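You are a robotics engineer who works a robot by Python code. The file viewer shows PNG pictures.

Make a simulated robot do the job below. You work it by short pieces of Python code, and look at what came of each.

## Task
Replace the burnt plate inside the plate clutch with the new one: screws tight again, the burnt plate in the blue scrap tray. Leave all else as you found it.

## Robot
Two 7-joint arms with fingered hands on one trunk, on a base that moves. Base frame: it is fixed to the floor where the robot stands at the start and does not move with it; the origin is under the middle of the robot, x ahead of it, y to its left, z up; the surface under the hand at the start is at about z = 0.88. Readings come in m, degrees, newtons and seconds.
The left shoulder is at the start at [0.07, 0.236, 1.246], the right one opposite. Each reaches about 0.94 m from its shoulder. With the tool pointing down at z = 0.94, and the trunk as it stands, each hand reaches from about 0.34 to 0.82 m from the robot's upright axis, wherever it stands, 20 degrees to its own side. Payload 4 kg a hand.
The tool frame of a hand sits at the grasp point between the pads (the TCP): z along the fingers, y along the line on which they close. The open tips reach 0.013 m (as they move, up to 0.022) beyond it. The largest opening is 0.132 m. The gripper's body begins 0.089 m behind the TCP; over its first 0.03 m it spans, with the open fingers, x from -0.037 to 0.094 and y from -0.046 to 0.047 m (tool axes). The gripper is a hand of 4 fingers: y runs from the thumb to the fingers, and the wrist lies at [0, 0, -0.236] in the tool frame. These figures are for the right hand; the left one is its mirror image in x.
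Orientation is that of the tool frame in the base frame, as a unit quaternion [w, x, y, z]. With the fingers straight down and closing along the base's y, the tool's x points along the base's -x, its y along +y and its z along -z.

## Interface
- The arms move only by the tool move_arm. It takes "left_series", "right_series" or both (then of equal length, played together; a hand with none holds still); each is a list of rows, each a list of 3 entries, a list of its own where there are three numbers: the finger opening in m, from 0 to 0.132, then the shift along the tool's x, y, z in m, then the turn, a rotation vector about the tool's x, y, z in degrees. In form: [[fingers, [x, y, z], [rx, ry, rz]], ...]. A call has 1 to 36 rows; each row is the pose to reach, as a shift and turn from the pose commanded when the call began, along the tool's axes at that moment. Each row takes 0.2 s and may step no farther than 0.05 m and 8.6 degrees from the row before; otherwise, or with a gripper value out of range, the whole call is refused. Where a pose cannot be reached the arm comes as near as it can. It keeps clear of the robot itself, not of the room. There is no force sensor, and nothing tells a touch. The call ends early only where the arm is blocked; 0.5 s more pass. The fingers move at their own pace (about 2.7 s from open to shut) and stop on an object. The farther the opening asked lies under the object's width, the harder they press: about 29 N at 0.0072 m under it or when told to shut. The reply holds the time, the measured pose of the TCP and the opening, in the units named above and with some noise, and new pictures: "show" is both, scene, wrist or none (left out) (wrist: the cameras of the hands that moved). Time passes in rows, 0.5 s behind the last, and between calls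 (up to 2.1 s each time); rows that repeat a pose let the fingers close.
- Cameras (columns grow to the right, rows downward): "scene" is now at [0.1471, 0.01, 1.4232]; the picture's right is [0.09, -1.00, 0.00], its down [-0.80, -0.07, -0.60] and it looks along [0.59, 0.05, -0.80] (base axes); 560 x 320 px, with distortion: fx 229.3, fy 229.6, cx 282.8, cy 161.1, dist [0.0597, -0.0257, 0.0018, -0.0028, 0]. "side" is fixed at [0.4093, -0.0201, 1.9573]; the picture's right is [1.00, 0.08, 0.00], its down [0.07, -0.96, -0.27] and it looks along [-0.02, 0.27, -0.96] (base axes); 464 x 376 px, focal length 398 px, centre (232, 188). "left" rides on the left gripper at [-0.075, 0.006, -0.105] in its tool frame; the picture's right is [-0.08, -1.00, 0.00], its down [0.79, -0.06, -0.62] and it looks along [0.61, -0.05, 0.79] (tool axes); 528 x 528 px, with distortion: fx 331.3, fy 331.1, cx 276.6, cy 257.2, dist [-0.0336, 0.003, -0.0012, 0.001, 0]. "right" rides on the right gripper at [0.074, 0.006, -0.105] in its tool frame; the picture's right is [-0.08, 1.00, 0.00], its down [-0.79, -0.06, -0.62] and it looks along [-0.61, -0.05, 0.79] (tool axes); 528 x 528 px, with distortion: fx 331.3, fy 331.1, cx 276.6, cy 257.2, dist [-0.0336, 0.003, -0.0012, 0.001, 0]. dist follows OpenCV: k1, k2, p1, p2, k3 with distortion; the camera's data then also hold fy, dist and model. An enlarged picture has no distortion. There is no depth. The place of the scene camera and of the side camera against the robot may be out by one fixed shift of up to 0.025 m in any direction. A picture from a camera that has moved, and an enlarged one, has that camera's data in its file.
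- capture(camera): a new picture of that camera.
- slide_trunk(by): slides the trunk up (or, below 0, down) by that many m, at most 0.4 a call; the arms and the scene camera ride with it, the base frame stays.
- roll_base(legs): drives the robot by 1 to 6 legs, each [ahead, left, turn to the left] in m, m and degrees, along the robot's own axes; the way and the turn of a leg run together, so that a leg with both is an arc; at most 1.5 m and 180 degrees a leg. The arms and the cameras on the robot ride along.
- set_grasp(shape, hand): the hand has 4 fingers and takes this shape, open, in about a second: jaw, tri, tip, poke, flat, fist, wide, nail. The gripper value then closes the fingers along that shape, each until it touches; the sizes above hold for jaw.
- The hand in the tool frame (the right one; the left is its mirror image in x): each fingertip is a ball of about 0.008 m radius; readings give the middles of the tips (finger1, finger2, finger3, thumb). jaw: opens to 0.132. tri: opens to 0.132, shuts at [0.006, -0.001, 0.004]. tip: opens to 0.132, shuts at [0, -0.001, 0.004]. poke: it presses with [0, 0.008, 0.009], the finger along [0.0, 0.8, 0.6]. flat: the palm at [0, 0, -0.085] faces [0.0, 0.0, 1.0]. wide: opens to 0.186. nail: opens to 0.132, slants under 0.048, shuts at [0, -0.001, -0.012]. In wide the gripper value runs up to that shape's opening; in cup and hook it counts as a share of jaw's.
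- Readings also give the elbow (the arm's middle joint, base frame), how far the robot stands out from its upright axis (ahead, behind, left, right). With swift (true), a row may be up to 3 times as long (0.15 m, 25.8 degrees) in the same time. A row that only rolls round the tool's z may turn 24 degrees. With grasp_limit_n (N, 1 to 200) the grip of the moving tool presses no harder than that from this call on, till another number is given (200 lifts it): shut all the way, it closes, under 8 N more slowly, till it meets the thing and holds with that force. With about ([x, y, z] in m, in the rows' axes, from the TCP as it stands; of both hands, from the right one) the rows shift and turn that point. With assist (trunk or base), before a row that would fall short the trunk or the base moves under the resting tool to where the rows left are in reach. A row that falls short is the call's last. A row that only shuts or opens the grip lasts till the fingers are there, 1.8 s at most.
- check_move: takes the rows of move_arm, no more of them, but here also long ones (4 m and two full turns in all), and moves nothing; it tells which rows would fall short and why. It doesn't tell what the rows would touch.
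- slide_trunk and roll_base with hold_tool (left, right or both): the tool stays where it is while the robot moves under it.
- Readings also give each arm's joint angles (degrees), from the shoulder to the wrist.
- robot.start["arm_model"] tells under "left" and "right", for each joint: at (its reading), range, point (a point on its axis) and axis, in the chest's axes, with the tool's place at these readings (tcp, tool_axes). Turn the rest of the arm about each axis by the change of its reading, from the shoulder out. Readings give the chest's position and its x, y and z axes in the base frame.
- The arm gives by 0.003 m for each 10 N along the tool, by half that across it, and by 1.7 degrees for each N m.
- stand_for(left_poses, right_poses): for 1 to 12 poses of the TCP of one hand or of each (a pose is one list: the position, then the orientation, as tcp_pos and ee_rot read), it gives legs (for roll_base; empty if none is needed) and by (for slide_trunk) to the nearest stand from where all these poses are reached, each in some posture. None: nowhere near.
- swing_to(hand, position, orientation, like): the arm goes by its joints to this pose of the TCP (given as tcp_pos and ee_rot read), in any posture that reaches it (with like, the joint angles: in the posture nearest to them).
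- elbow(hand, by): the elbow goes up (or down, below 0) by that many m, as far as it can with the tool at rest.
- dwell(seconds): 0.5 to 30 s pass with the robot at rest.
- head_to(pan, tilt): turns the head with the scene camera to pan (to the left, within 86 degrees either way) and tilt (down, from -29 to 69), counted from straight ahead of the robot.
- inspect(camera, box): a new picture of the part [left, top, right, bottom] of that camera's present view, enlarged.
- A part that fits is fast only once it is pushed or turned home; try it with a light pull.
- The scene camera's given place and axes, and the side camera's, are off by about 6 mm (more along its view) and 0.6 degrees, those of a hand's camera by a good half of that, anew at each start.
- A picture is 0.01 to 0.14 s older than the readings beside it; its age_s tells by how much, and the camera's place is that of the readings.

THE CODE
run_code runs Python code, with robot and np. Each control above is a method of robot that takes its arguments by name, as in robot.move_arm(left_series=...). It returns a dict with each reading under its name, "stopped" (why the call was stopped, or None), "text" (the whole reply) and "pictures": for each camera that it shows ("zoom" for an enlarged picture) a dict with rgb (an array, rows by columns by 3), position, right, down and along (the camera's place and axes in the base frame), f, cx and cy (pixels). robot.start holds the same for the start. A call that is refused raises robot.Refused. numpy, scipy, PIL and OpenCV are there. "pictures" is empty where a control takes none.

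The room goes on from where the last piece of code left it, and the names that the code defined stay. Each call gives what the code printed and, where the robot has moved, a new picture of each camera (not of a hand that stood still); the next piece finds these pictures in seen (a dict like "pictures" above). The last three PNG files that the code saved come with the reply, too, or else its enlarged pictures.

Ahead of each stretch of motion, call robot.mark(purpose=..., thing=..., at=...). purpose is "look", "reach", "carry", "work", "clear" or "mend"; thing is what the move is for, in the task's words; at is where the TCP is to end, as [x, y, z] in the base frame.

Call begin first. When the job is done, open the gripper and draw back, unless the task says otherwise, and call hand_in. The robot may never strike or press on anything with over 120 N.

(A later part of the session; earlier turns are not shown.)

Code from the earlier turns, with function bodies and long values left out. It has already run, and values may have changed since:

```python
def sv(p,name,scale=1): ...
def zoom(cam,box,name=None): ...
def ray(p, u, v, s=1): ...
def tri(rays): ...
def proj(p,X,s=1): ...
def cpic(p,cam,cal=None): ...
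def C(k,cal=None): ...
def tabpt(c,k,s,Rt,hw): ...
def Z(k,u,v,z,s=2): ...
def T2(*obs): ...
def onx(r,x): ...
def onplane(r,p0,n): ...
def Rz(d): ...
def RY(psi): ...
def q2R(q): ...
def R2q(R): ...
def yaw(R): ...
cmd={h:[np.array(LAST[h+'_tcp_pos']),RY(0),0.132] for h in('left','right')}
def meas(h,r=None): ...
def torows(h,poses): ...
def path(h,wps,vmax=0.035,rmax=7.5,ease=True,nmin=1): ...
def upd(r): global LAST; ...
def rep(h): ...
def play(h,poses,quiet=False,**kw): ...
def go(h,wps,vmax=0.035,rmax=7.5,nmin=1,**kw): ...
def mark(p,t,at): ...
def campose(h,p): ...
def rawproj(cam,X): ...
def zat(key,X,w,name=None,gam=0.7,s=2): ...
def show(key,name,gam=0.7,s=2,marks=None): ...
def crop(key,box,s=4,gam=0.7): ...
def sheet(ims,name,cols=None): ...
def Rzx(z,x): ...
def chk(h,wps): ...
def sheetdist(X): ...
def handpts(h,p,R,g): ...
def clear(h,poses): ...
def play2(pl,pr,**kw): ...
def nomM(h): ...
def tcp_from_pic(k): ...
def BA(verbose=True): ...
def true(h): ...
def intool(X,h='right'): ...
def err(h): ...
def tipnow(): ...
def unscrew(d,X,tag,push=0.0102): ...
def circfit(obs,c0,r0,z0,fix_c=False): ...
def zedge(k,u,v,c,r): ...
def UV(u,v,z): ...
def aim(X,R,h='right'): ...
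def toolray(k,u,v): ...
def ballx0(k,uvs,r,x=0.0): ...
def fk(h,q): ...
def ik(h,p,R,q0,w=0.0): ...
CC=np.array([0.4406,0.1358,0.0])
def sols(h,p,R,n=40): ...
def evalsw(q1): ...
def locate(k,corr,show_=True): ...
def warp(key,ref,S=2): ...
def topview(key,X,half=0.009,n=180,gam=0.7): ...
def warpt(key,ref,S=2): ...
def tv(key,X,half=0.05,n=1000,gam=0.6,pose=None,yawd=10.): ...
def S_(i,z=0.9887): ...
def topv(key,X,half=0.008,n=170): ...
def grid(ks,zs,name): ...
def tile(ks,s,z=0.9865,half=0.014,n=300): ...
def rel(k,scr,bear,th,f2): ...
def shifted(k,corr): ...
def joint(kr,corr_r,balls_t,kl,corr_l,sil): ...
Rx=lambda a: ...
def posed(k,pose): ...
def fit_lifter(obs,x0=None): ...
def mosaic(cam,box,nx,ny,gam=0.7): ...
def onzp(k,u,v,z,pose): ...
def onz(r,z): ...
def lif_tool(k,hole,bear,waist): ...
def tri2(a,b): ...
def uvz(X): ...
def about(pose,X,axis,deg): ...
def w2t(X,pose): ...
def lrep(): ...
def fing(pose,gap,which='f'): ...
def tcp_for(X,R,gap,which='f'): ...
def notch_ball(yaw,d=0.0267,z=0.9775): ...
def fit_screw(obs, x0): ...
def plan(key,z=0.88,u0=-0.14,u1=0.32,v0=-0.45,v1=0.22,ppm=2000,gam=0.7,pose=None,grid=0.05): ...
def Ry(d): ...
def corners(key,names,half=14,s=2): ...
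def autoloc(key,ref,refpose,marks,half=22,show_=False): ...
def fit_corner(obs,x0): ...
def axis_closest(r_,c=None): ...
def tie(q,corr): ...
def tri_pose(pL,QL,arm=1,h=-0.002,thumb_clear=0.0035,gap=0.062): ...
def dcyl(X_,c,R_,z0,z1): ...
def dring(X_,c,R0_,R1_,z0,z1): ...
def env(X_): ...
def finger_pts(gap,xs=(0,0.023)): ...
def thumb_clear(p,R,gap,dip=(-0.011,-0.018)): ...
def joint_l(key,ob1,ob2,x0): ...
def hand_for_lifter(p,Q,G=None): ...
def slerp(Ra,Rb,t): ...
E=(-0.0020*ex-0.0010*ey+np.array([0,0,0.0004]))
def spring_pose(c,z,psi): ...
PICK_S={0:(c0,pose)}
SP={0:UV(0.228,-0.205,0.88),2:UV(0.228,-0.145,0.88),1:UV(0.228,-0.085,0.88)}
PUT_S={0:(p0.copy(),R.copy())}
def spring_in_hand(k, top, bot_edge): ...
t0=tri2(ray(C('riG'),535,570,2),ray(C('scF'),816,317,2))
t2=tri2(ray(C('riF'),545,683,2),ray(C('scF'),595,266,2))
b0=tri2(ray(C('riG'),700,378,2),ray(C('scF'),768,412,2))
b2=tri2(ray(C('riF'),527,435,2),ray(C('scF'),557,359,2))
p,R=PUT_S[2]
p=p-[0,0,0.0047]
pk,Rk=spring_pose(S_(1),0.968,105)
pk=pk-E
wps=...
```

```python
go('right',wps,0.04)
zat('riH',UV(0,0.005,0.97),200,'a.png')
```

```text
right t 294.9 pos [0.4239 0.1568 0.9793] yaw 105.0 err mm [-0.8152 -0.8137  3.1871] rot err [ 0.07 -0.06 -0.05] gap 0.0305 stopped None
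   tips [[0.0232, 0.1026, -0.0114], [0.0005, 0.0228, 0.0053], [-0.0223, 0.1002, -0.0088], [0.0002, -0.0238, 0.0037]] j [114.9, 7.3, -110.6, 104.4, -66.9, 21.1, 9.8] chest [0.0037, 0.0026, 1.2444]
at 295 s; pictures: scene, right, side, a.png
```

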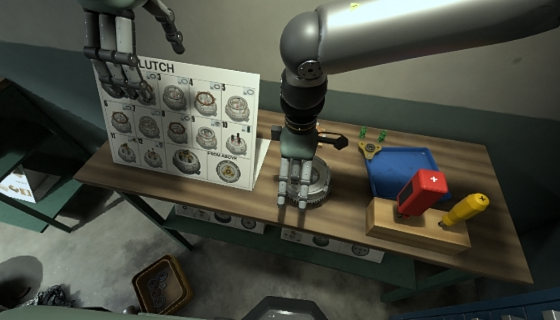

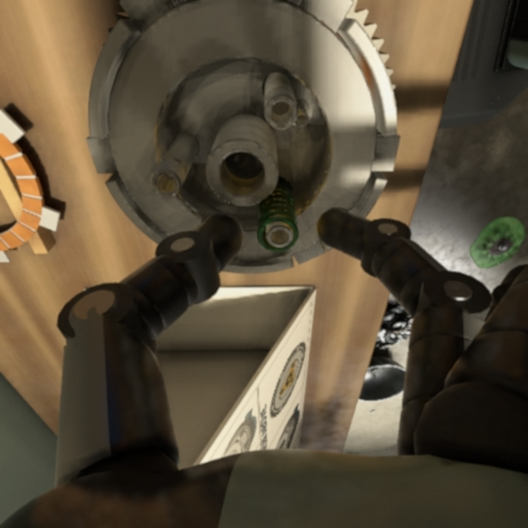

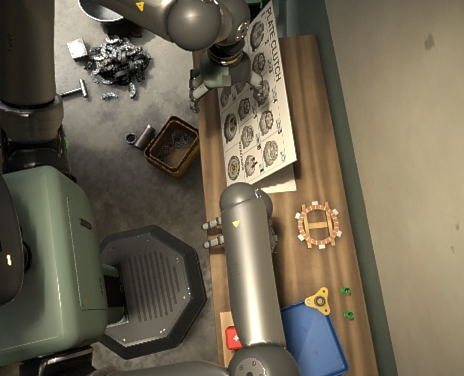

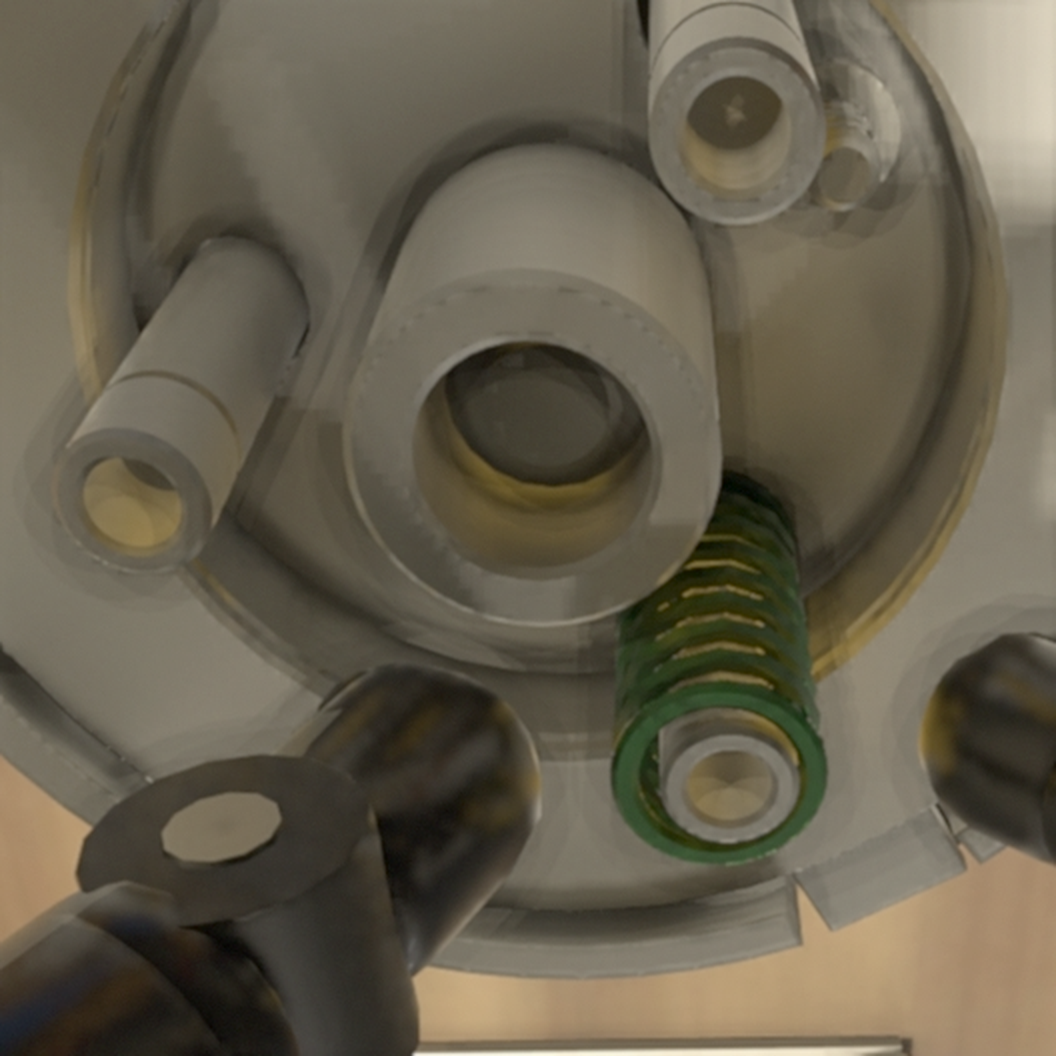

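```python
tp=locate('riH',[(S_(2,0.9753),737,132),(S_(0,0.9753),134,502),(S_(1,0.9753),731,788)])
print('true-cmd',(tp[0]-cmd['right'][0])*1000)
q=posed('riH',tp)
sp1=onz(ray(q,720,773,2),0.9735);print(uvz(sp1),w2t(sp1,tp)*1000)
pt,_=spring_pose(sp1,0.967,105);print((pt-tp[0])*1000)
```

```text
locate: shift mm [ 0.8032  0.5901 -0.8585] yaw -0.26 res [ 1.8  0.9 -1.8  1.6 -0.2 -3. ]
true-cmd [-1.0678 -1.7389  0.7053]
[-12.7  23.4 973.5] [-0.6177 -0.6335  3.301 ]
[ 0.0095  0.6385 -5.3053]
at 295 s; pictures: none, as the robot has not moved
```

```python
pk=cmd['right'][0]+(pt-tp[0])
PICK_S[1]=((pk.copy(),Rk.copy()),(pt,tp[1]))
play('right',[(pk+[0,0,0.001],Rk,0.03),(pk,Rk,0.024),(pk,Rk,0.016),(pk,Rk,0.008),(pk,Rk,0.008)],grasp_limit_n=3)
p,R=spring_pose(SP[1],0.9147,60);p=p-E
mark('carry','spring 3 of 3',p)
play('right',[(pk+[0,0,dz],Rk,0.008) for dz in (0.005,0.015,0.03,0.045,0.052)])
zat('riI',S_(1,1.0),200,'a.png')
```

```text
right t 297.1 pos [0.4233 0.1582 0.9729] yaw 105.0 err mm [-1.4247 -0.0522  2.0924] rot err [ 0.07 -0.06 -0.05] gap 0.0174 stopped None
   tips [[0.0235, 0.0949, -0.0056], [-0.0003, 0.0151, 0.0056], [-0.0226, 0.0974, -0.0064], [0.0004, -0.0169, 0.0026]] j [114.2, 7.2, -111.0, 104.2, -66.6, 20.4, 9.7] chest [0.004, 0.0016, 1.245]
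right t 298.5 pos [0.4243 0.1596 1.0233] yaw 105.0 err mm [-0.4247  1.3478  0.4924] rot err [ 0.07 -0.06 -0.05] gap 0.0174 stopped None
   tips [[0.024, 0.0916, -0.003], [-0.0003, 0.0151, 0.0056], [-0.0233, 0.0909, -0.0026], [0.0004, -0.0169, 0.0026]] j [118.9, 8.0, -107.5, 103.6, -70.0, 26.1, 8.8] chest [0.0038, 0.0015, 1.245]
at 298 s; pictures: scene, right, side, a.png
```

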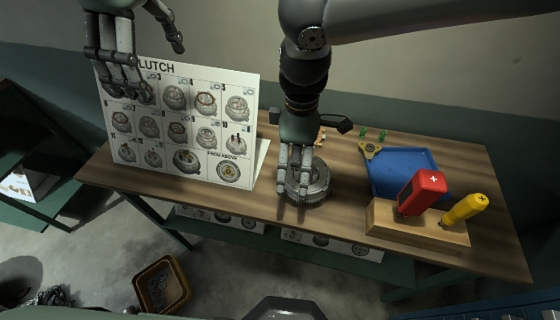

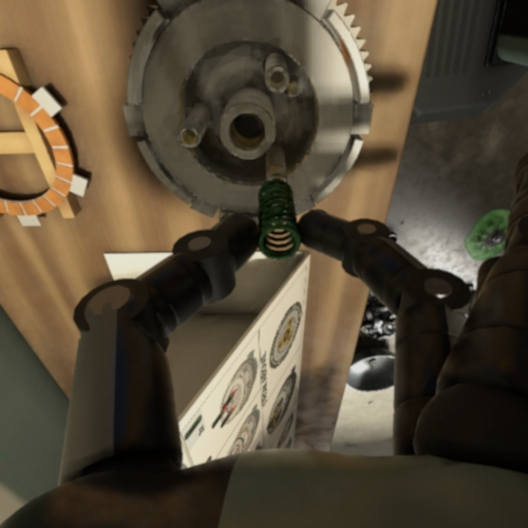

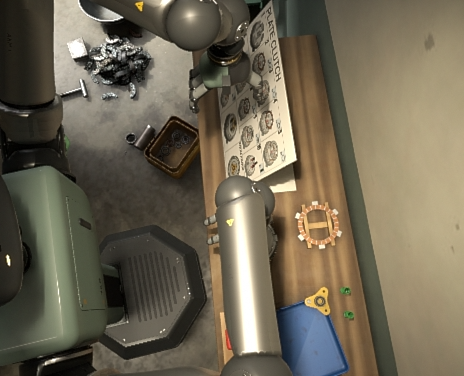

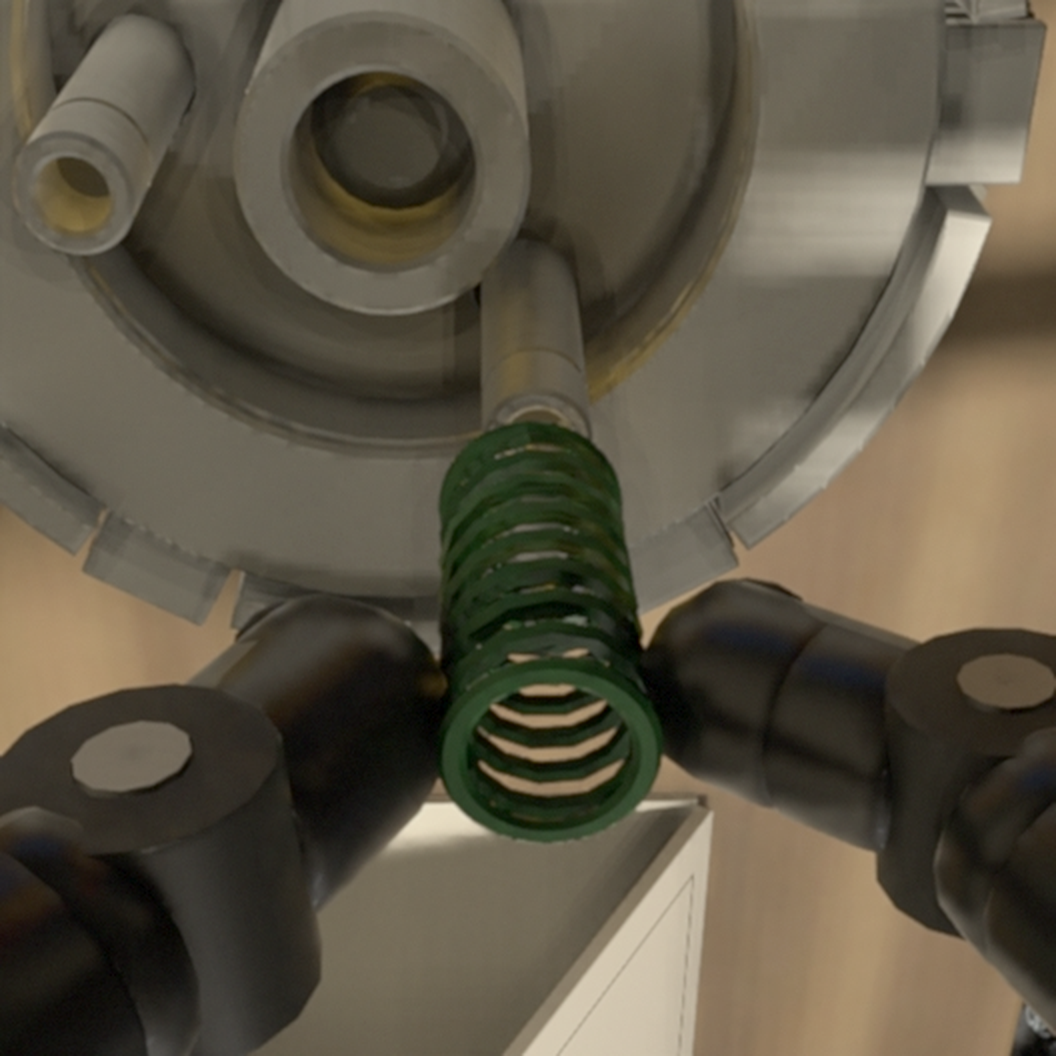

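```python
X,a=spring_in_hand('riI',(551,750,110),(528,422));print(X*1000,a,'world axis',Rk@a)
p,R=spring_pose(SP[1],0.9147,60);p=p-E;p[2]=0.9152+(X[2]+0.0014)
print(p)
w1=UV(0.11,-0.03,1.015)
wps=[(w1,RY(85)@Rx(-1.7),0.008),(p+[-0.012,0.004,0.045],R,0.008),(p+[0,0,0.012],R,0.008)]
poses=path('right',wps,0.04)+[(p+[0,0,0.005],R,0.008),(p+[0,0,0.0015],R,0.008),(p,R,0.008)]
play('right',poses,grasp_limit_n=3)
PUT_S[1]=(p.copy(),R.copy())
zat('riF',SP[1]+[0,0,0.02],200,'a.png')
zat('scF',SP[1]+[0,0,0.02],95,'b.png')
```

```text
[-1.1904 -0.0519 -1.3214] [-0.0217 -0.0339  0.9992] world axis [-0.0015  0.0221 -0.9998]
[0.6814 0.0932 0.9153]
right t 301.4 pos [0.6804 0.093  0.9179] yaw 60.0 err mm [-0.975  -0.1984  2.6214] rot err [ 0.05 -0.29 -0.  ] gap 0.0174 stopped None
   tips [[0.024, 0.0916, -0.003], [-0.0003, 0.0151, 0.0056], [-0.0233, 0.0909, -0.0026], [0.0004, -0.0169, 0.0026]] j [101.3, 6.4, -125.1, 52.7, -68.2, 30.4, 6.6] chest [0.0046, 0.0032, 1.2465]
at 301 s; pictures: scene, right, side, a.png, b.png
```

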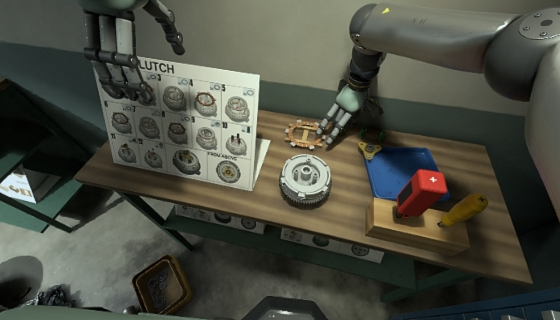

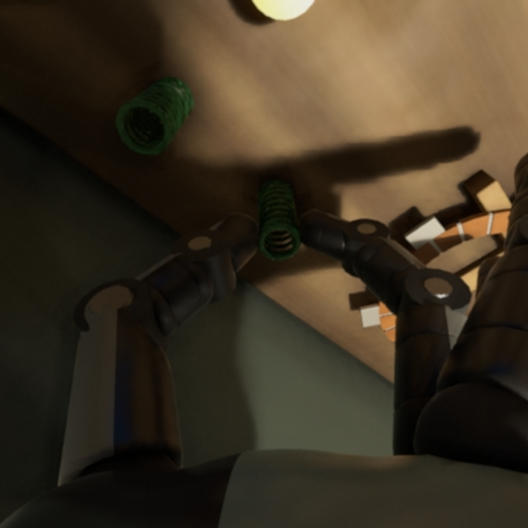

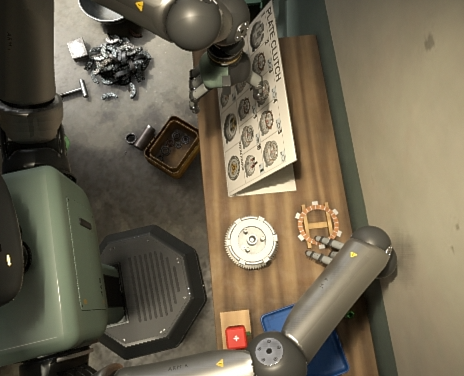

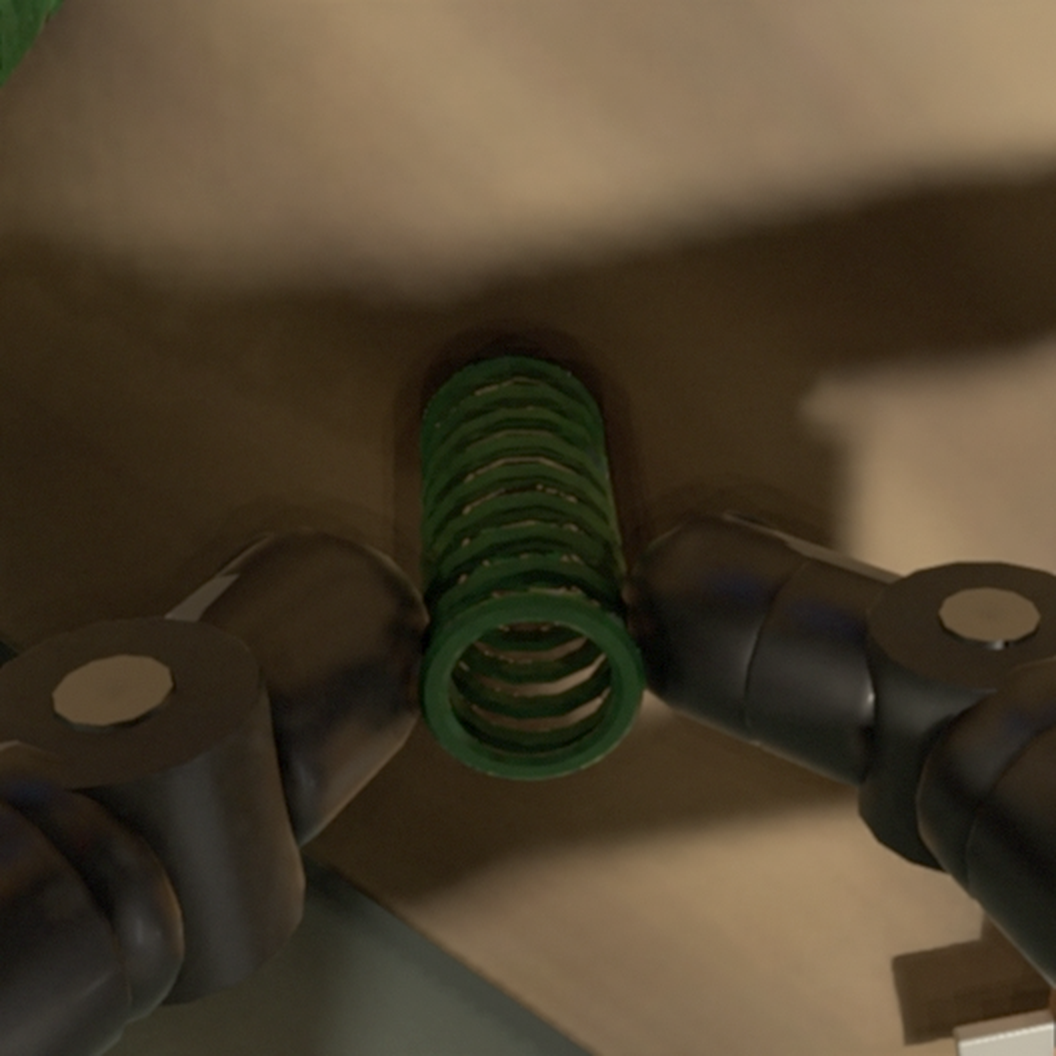

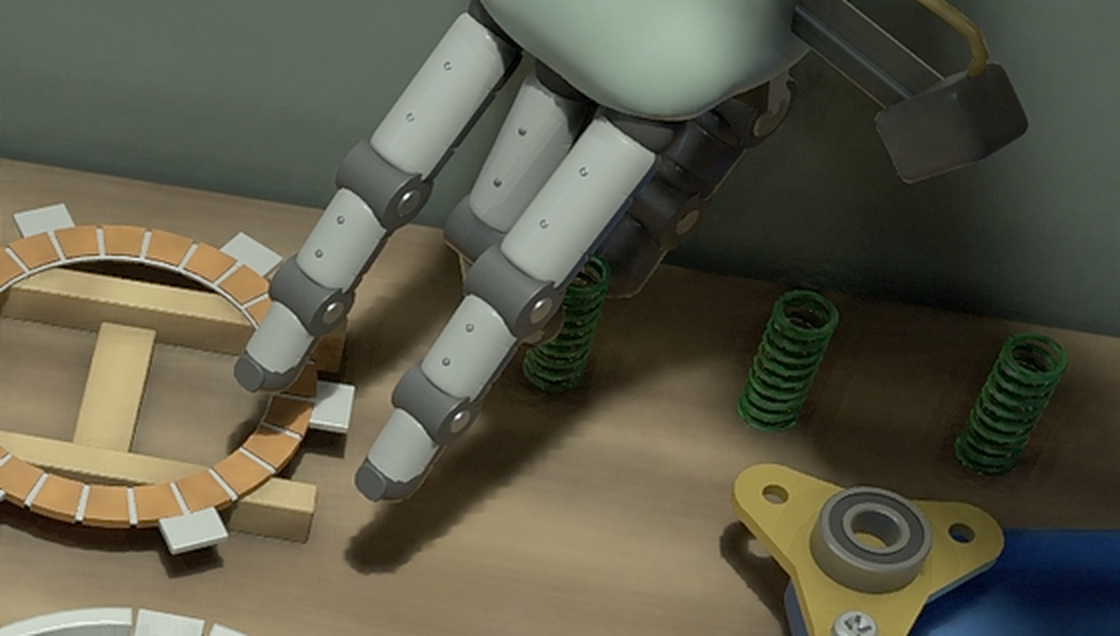

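```python
p,R=PUT_S[1];p=p-[0,0,0.002];PUT_S[1]=(p.copy(),R.copy())
play('right',[(p,R,0.008)],quiet=True)
mark('clear','spring 3 of 3',p+[0,0,0.04])
play('right',[(p,R,0.03)],quiet=True)
dirv=lambda a:np.array([np.cos(np.radians(a)),np.sin(np.radians(a)),0])
HUBC=CC+0.002*dirv(130)
pk,Rk=spring_pose(HUBC,0.963,130);pk=pk-E
mark('reach','pressure plate',pk)
wps=[(p+[0,0,0.035],R,0.03),(UV(0.15,-0.06,0.99),RY(80)@Rx(-1.7),0.034),(pk+[0.015,-0.005,0.045],Rk,0.037),(pk+[0,0,0.032],Rk,0.037),(pk+[0,0,0.023],Rk,0.037)]
chk('right',wps+[(pk,Rk,0.037),(UV(0.11,-0.088,0.915),Rk,0.03)])
go('right',wps,0.04)
zat('riJ',UV(0,0.0,0.97),200,'a.png')
zat('scJ',SP[2]+[0,0,0.02],95,'b.png')
```

```text
every row is in reach
right fingertips at the last pose, as now bent (base frame): [[0.501, -0.014, 0.929], [0.546, 0.054, 0.912], [0.472, 0.022, 0.928], [0.581, 0.083, 0.912]]
right t 306.3 pos [0.4394 0.1421 0.9914] yaw 130.1 err mm [-1.4298  3.6712  1.2871] rot err [ 0.19 -0.25  0.1 ] gap 0.0375 stopped None
   tips [[0.0233, 0.1029, -0.0125], [0.0006, 0.0263, 0.0051], [-0.0223, 0.0999, -0.0102], [0.0002, -0.028, 0.0033]] j [119.0, 9.0, -114.1, 105.4, -64.4, 23.8, -16.6] chest [0.0047, 0.0029, 1.2447]
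at 306 s; pictures: scene, right, side, a.png, b.png
```

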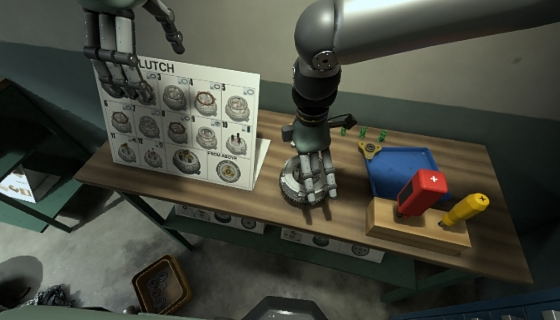

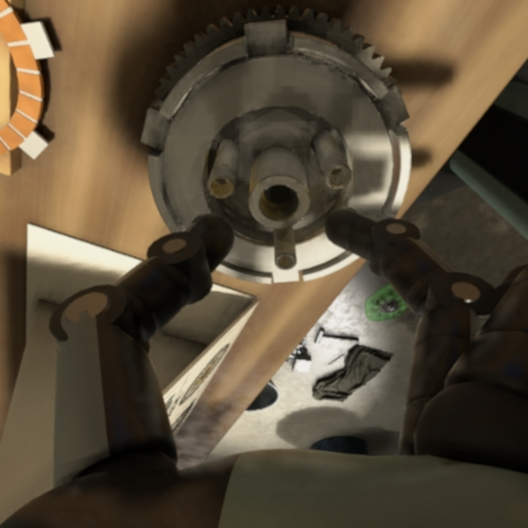

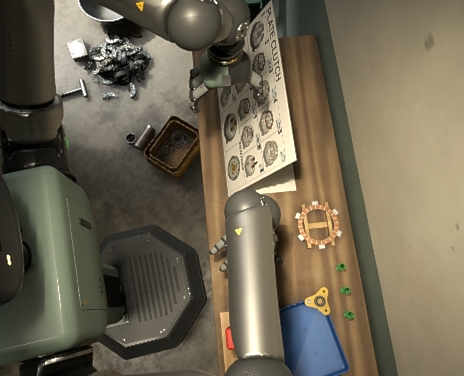

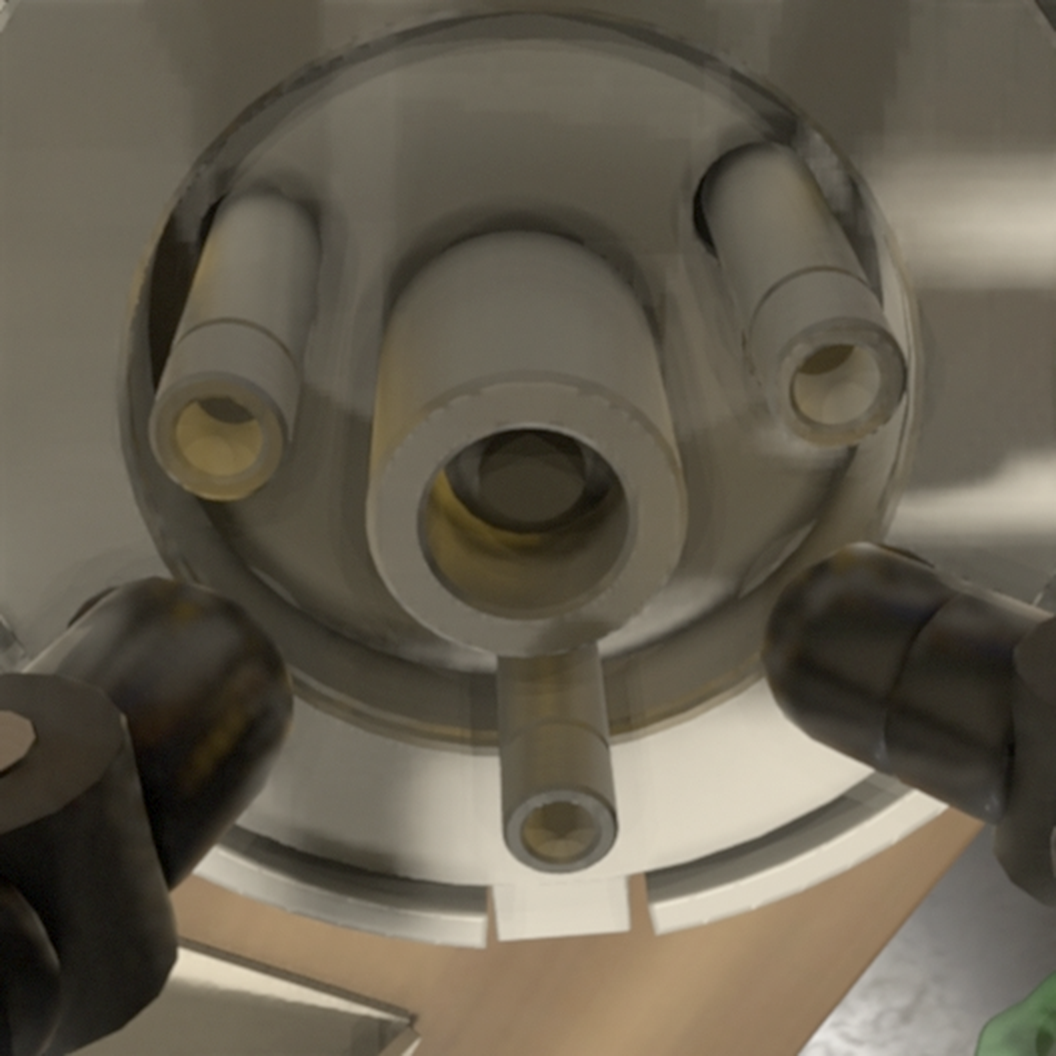

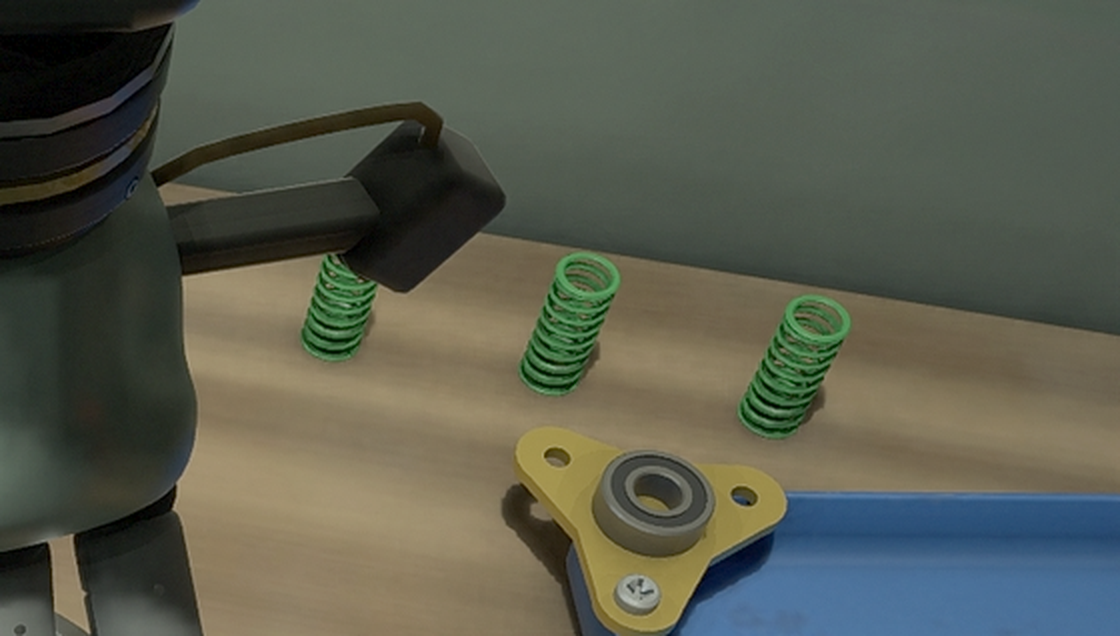

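```python
tp=locate('riJ',[(S_(2,0.9753),841,381),(S_(0,0.9753),219,436),(S_(1,0.9753),561,830)])
print('true-cmd',(tp[0]-cmd['right'][0])*1000)
q=posed('riJ',tp)
hub=onz(ray(q,526,517,2),0.968);print(uvz(hub))
for i in range(3): print(i,w2t(S_(i,0.9753),tp)*1000)
print('hub',w2t(hub,tp)*1000)
pt,_=spring_pose(hub+0.002*dirv(130),0.963,130);print((pt-tp[0])*1000)
```

```text
locate: shift mm [ 0.242   0.9484 -1.5446] yaw -0.12 res [-0.3  0.9 -0.6 -0.7  1.  -0.3]
true-cmd [-1.3533  1.4266 -1.3101]
[  1.   0. 968.]
0 [ 17.1584 -22.0011  12.9008]
1 [-23.0504   1.5283  13.5706]
2 [17.4393 24.5734 14.1505]
hub [ 4.3558  0.2638 20.8132]
[  0.5747  -2.5625 -21.2899]
at 306 s; pictures: none, as the robot has not moved
```

```python
pt,_=spring_pose(hub+0.0023*dirv(130),0.963,130)
pk=cmd['right'][0]+(pt-tp[0])+np.array([0,0.0005,-0.0005])
mark('reach','pressure plate',pk)
play('right',[(pk+[0,0,0.015],Rk,0.037),(pk+[0,0,0.008],Rk,0.037),(pk+[0,0,0.003],Rk,0.037),(pk,Rk,0.037)])
zat('riK',UV(0,0.0,0.965),230,'a.png')
```

```text
right t 307.5 pos [0.4407 0.1371 0.9705] yaw 129.8 err mm [-0.5117  0.504   2.1771] rot err [ 0.24 -0.15 -0.16] gap 0.0375 stopped None
   tips [[0.0233, 0.1029, -0.0125], [0.0006, 0.0263, 0.0051], [-0.0223, 0.0999, -0.0102], [0.0002, -0.028, 0.0033]] j [117.3, 8.7, -116.3, 105.6, -62.4, 21.6, -16.3] chest [0.0041, 0.0022, 1.2466]
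at 308 s; pictures: scene, right, side, a.png
```

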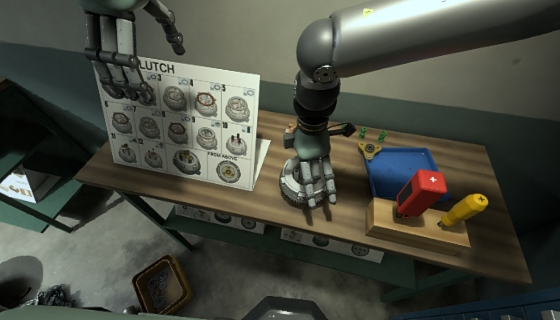

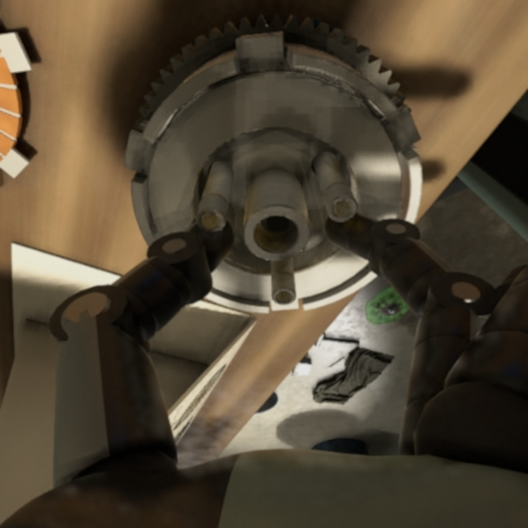

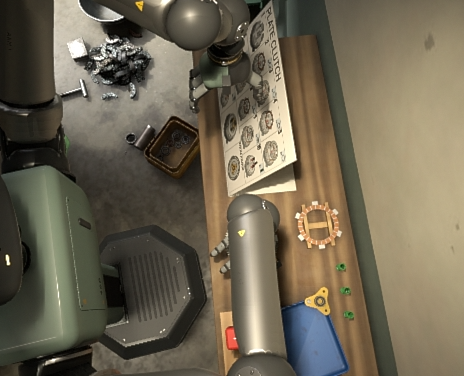

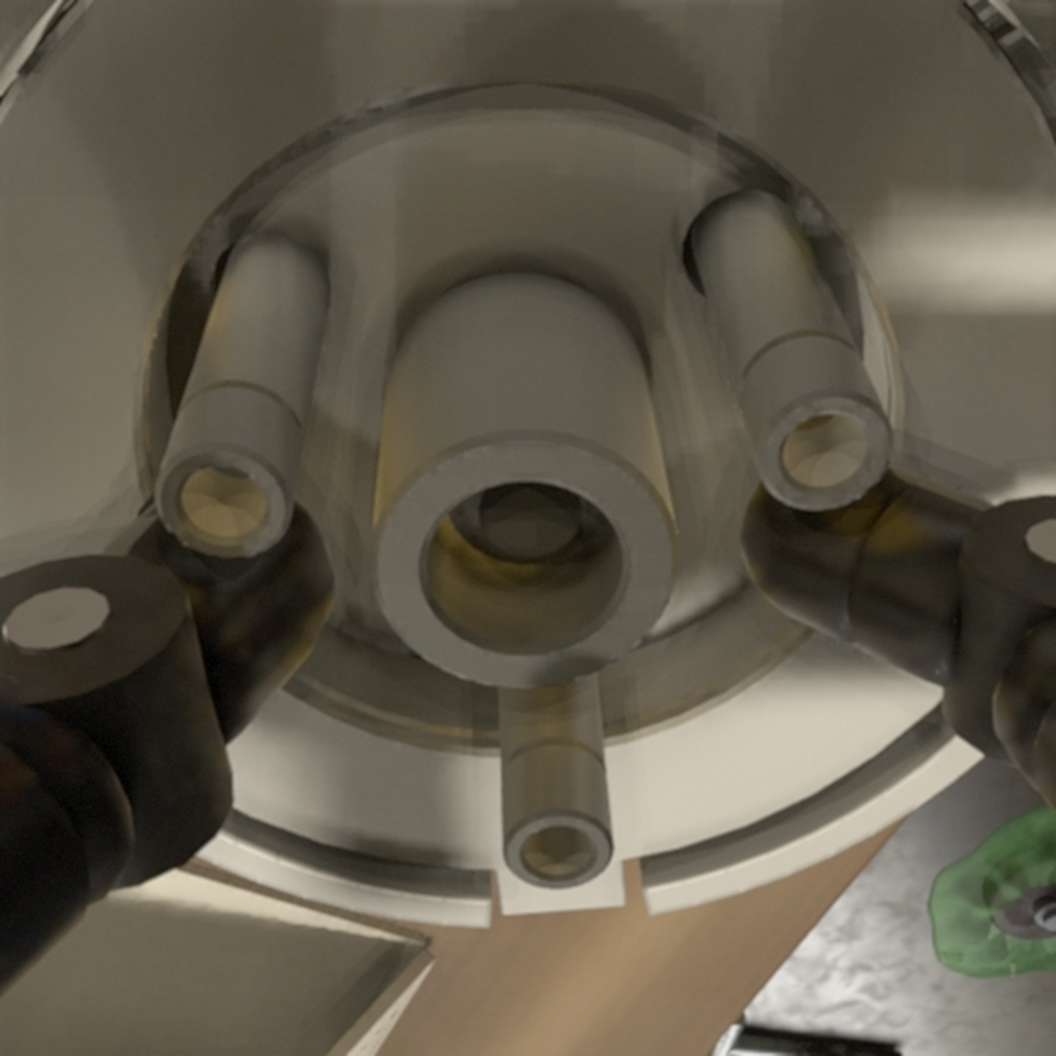

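```python
tp=locate('riK',[(S_(2,0.9753),824,452),(S_(0,0.9753),224,503),(S_(1,0.9753),558,850)])
print('true-cmd',(tp[0]-cmd['right'][0])*1000)
q=posed('riK',tp)
hub=onz(ray(q,525,566,2),0.968);print(uvz(hub))
for i in range(3): print(i,w2t(S_(i,0.9753),tp)*1000)
print('hub',w2t(hub,tp)*1000)
print('hub R',[np.linalg.norm(onz(ray(q,u,v,2),0.968)-hub)*1000 for u,v in [(376,575),(675,560),(530,686),(520,443)]])
```

```text
locate: shift mm [ 1.3206 -1.4089 -0.2729] yaw -0.2 res [ 0.1  0.3 -0.2 -0.1  0.1 -0.2]
true-cmd [-1.0015 -0.8298  1.3653]
[  0.8   0.  968. ]
0 [ 13.4701 -23.567   -6.2749]
1 [-26.6902   0.0434  -5.5465]
2 [13.8466 23.0071 -5.0353]
hub [ 0.582  -1.0479  1.6595]
hub R [np.float64(12.931431489012155), np.float64(12.984076607974492), np.float64(13.263040624315321), np.float64(12.06632940302047)]
at 308 s; pictures: none, as the robot has not moved
```

```python
pk=cmd['right'][0]+Rk@np.array([-0.0013,-0.0005,0.0022])
PICK_P=(pk.copy(),Rk.copy())
play('right',[(pk,Rk,0.037),(pk,Rk,0.028),(pk,Rk,0.018),(pk,Rk,0.018)],grasp_limit_n=15)
zat('riL',UV(0,0.0,0.965),230,'a.png')
A=UV(0.11,-0.088,0.88)
mark('carry','pressure plate',A+[0,0,0.04])
play('right',[(pk+[0,0,dz],Rk,0.018) for dz in (0.003,0.008,0.014)])
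zat('riM',UV(0,0.0,0.975),230,'b.png')
zat('scM',UV(0,0.0,0.96),95,'c.png')
```

```text
right t 309.6 pos [0.439  0.1367 0.9668] yaw 129.8 err mm [-1.7089 -1.1712  0.6909] rot err [ 0.24 -0.15 -0.21] gap 0.0227 stopped None
   tips [[0.023, 0.0874, 0.0], [-0.0003, 0.0157, 0.004], [-0.0231, 0.0882, -0.0012], [0.0001, -0.0211, 0.0026]] j [117.0, 8.6, -116.3, 105.7, -62.3, 21.4, -16.1] chest [0.004, 0.0023, 1.2465]
right t 310.7 pos [0.439  0.1399 0.9821] yaw 129.8 err mm [-1.7089  2.0288  1.9909] rot err [ 0.24 -0.15 -0.21] gap 0.0227 stopped None
   tips [[0.0224, 0.0833, 0.0024], [0.0007, 0.0172, 0.004], [-0.023, 0.0882, -0.0005], [0.0001, -0.0211, 0.0026]] j [118.3, 8.9, -115.2, 105.8, -63.2, 22.9, -16.1] chest [0.004, 0.0021, 1.2465]
at 311 s; pictures: scene, right, side, a.png, b.png, c.png
```

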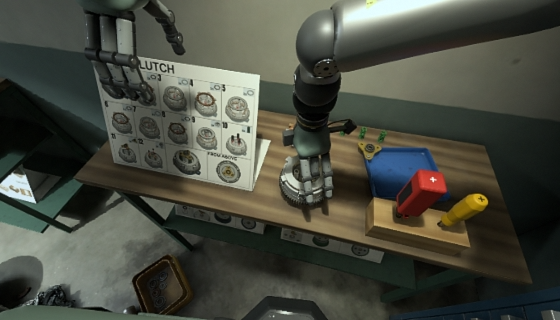

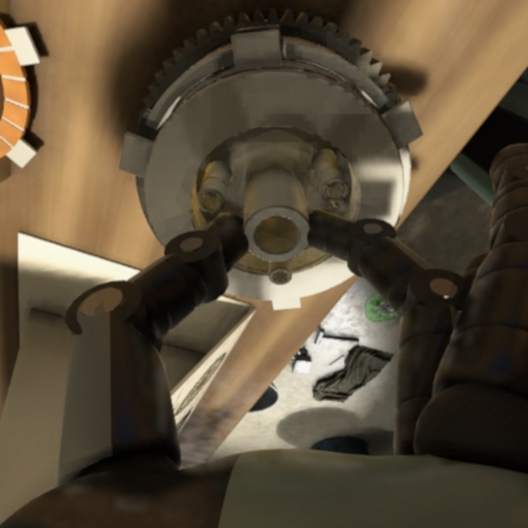

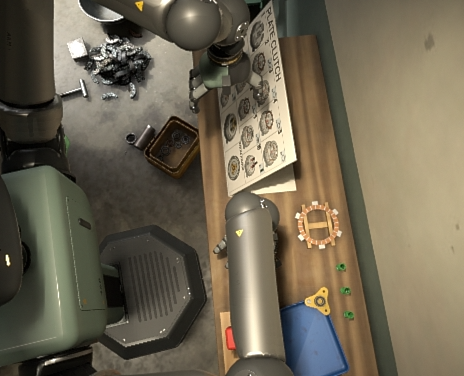

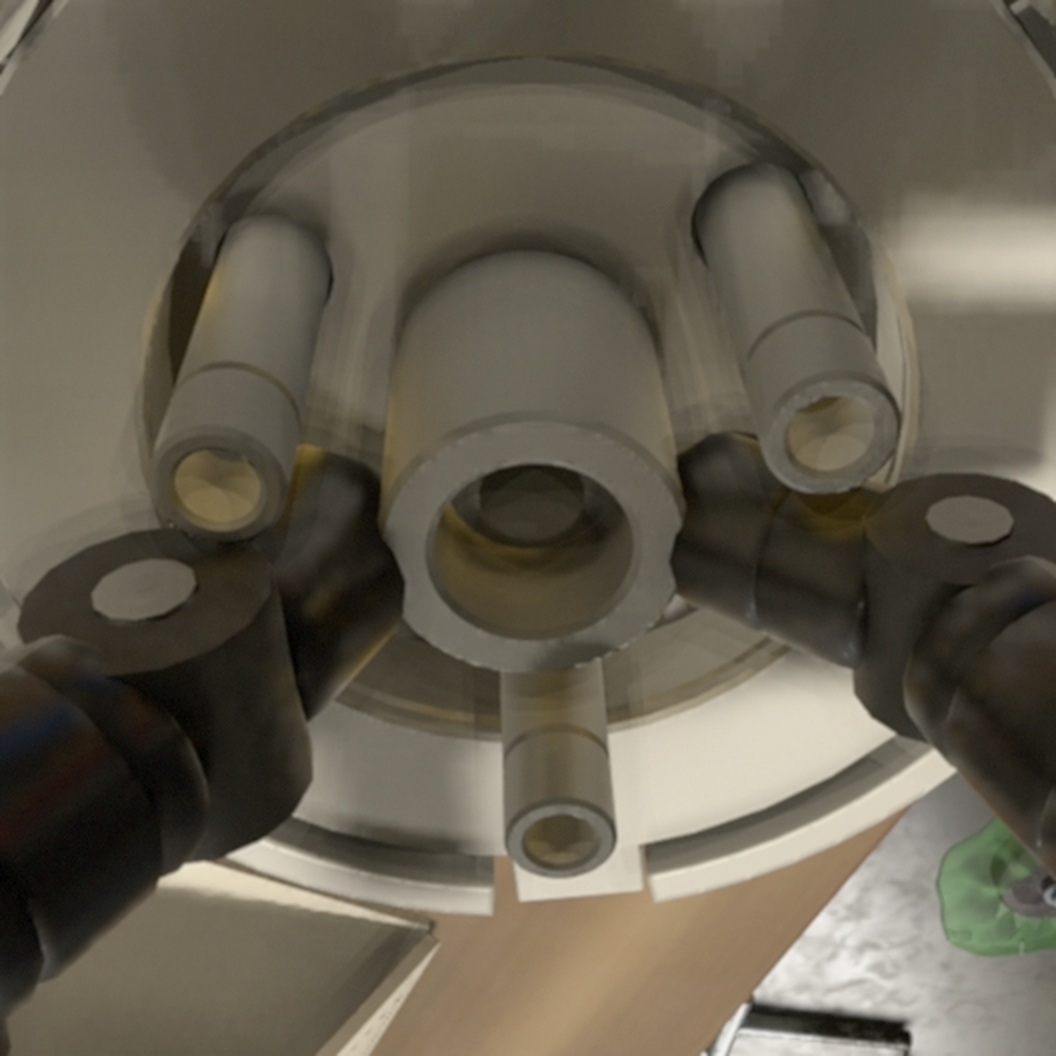

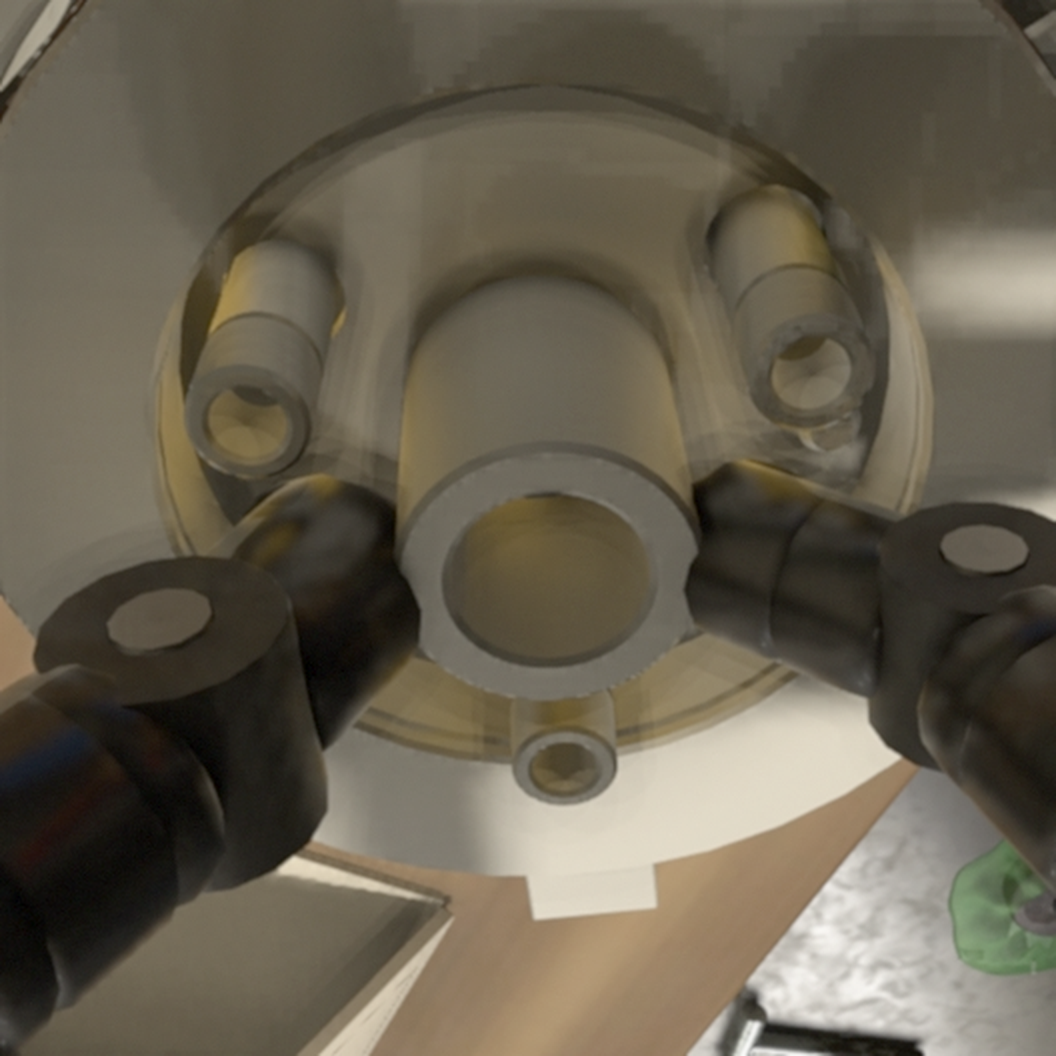

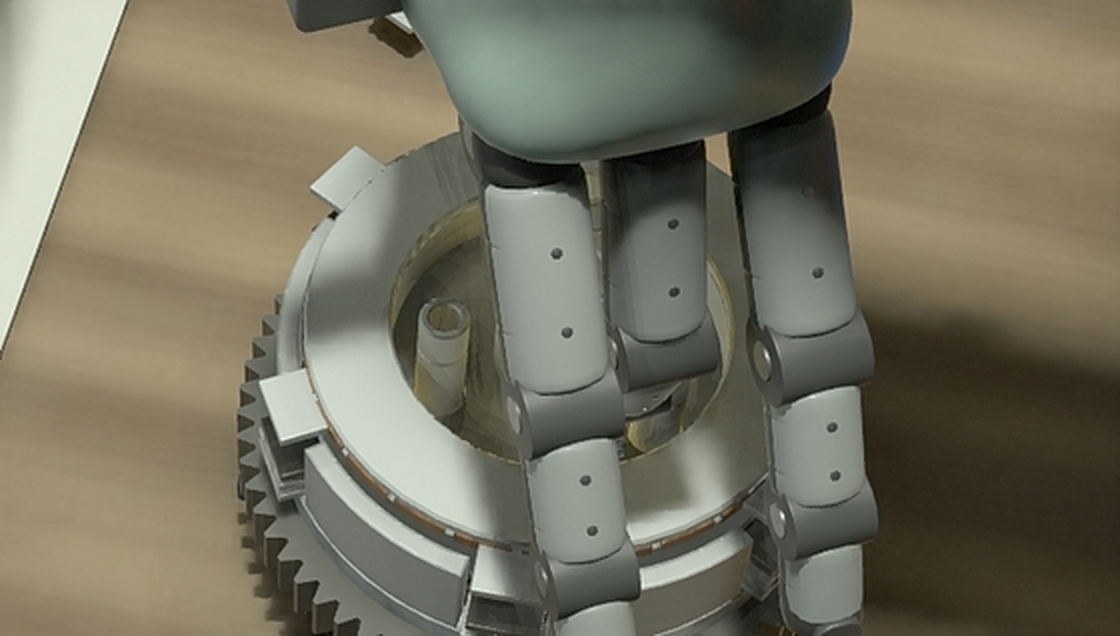

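```python
zat('leM',UV(0,0.0,0.955),130,'a.png')
zat('scM2',UV(-0.04,0.03,0.955),45,'b.png')
zat('riM2',CC+0.06*dirv(310)+[0,0,0.955],150,'c.png')
```

```text
at 311 s; pictures: a.png, b.png, c.png
```

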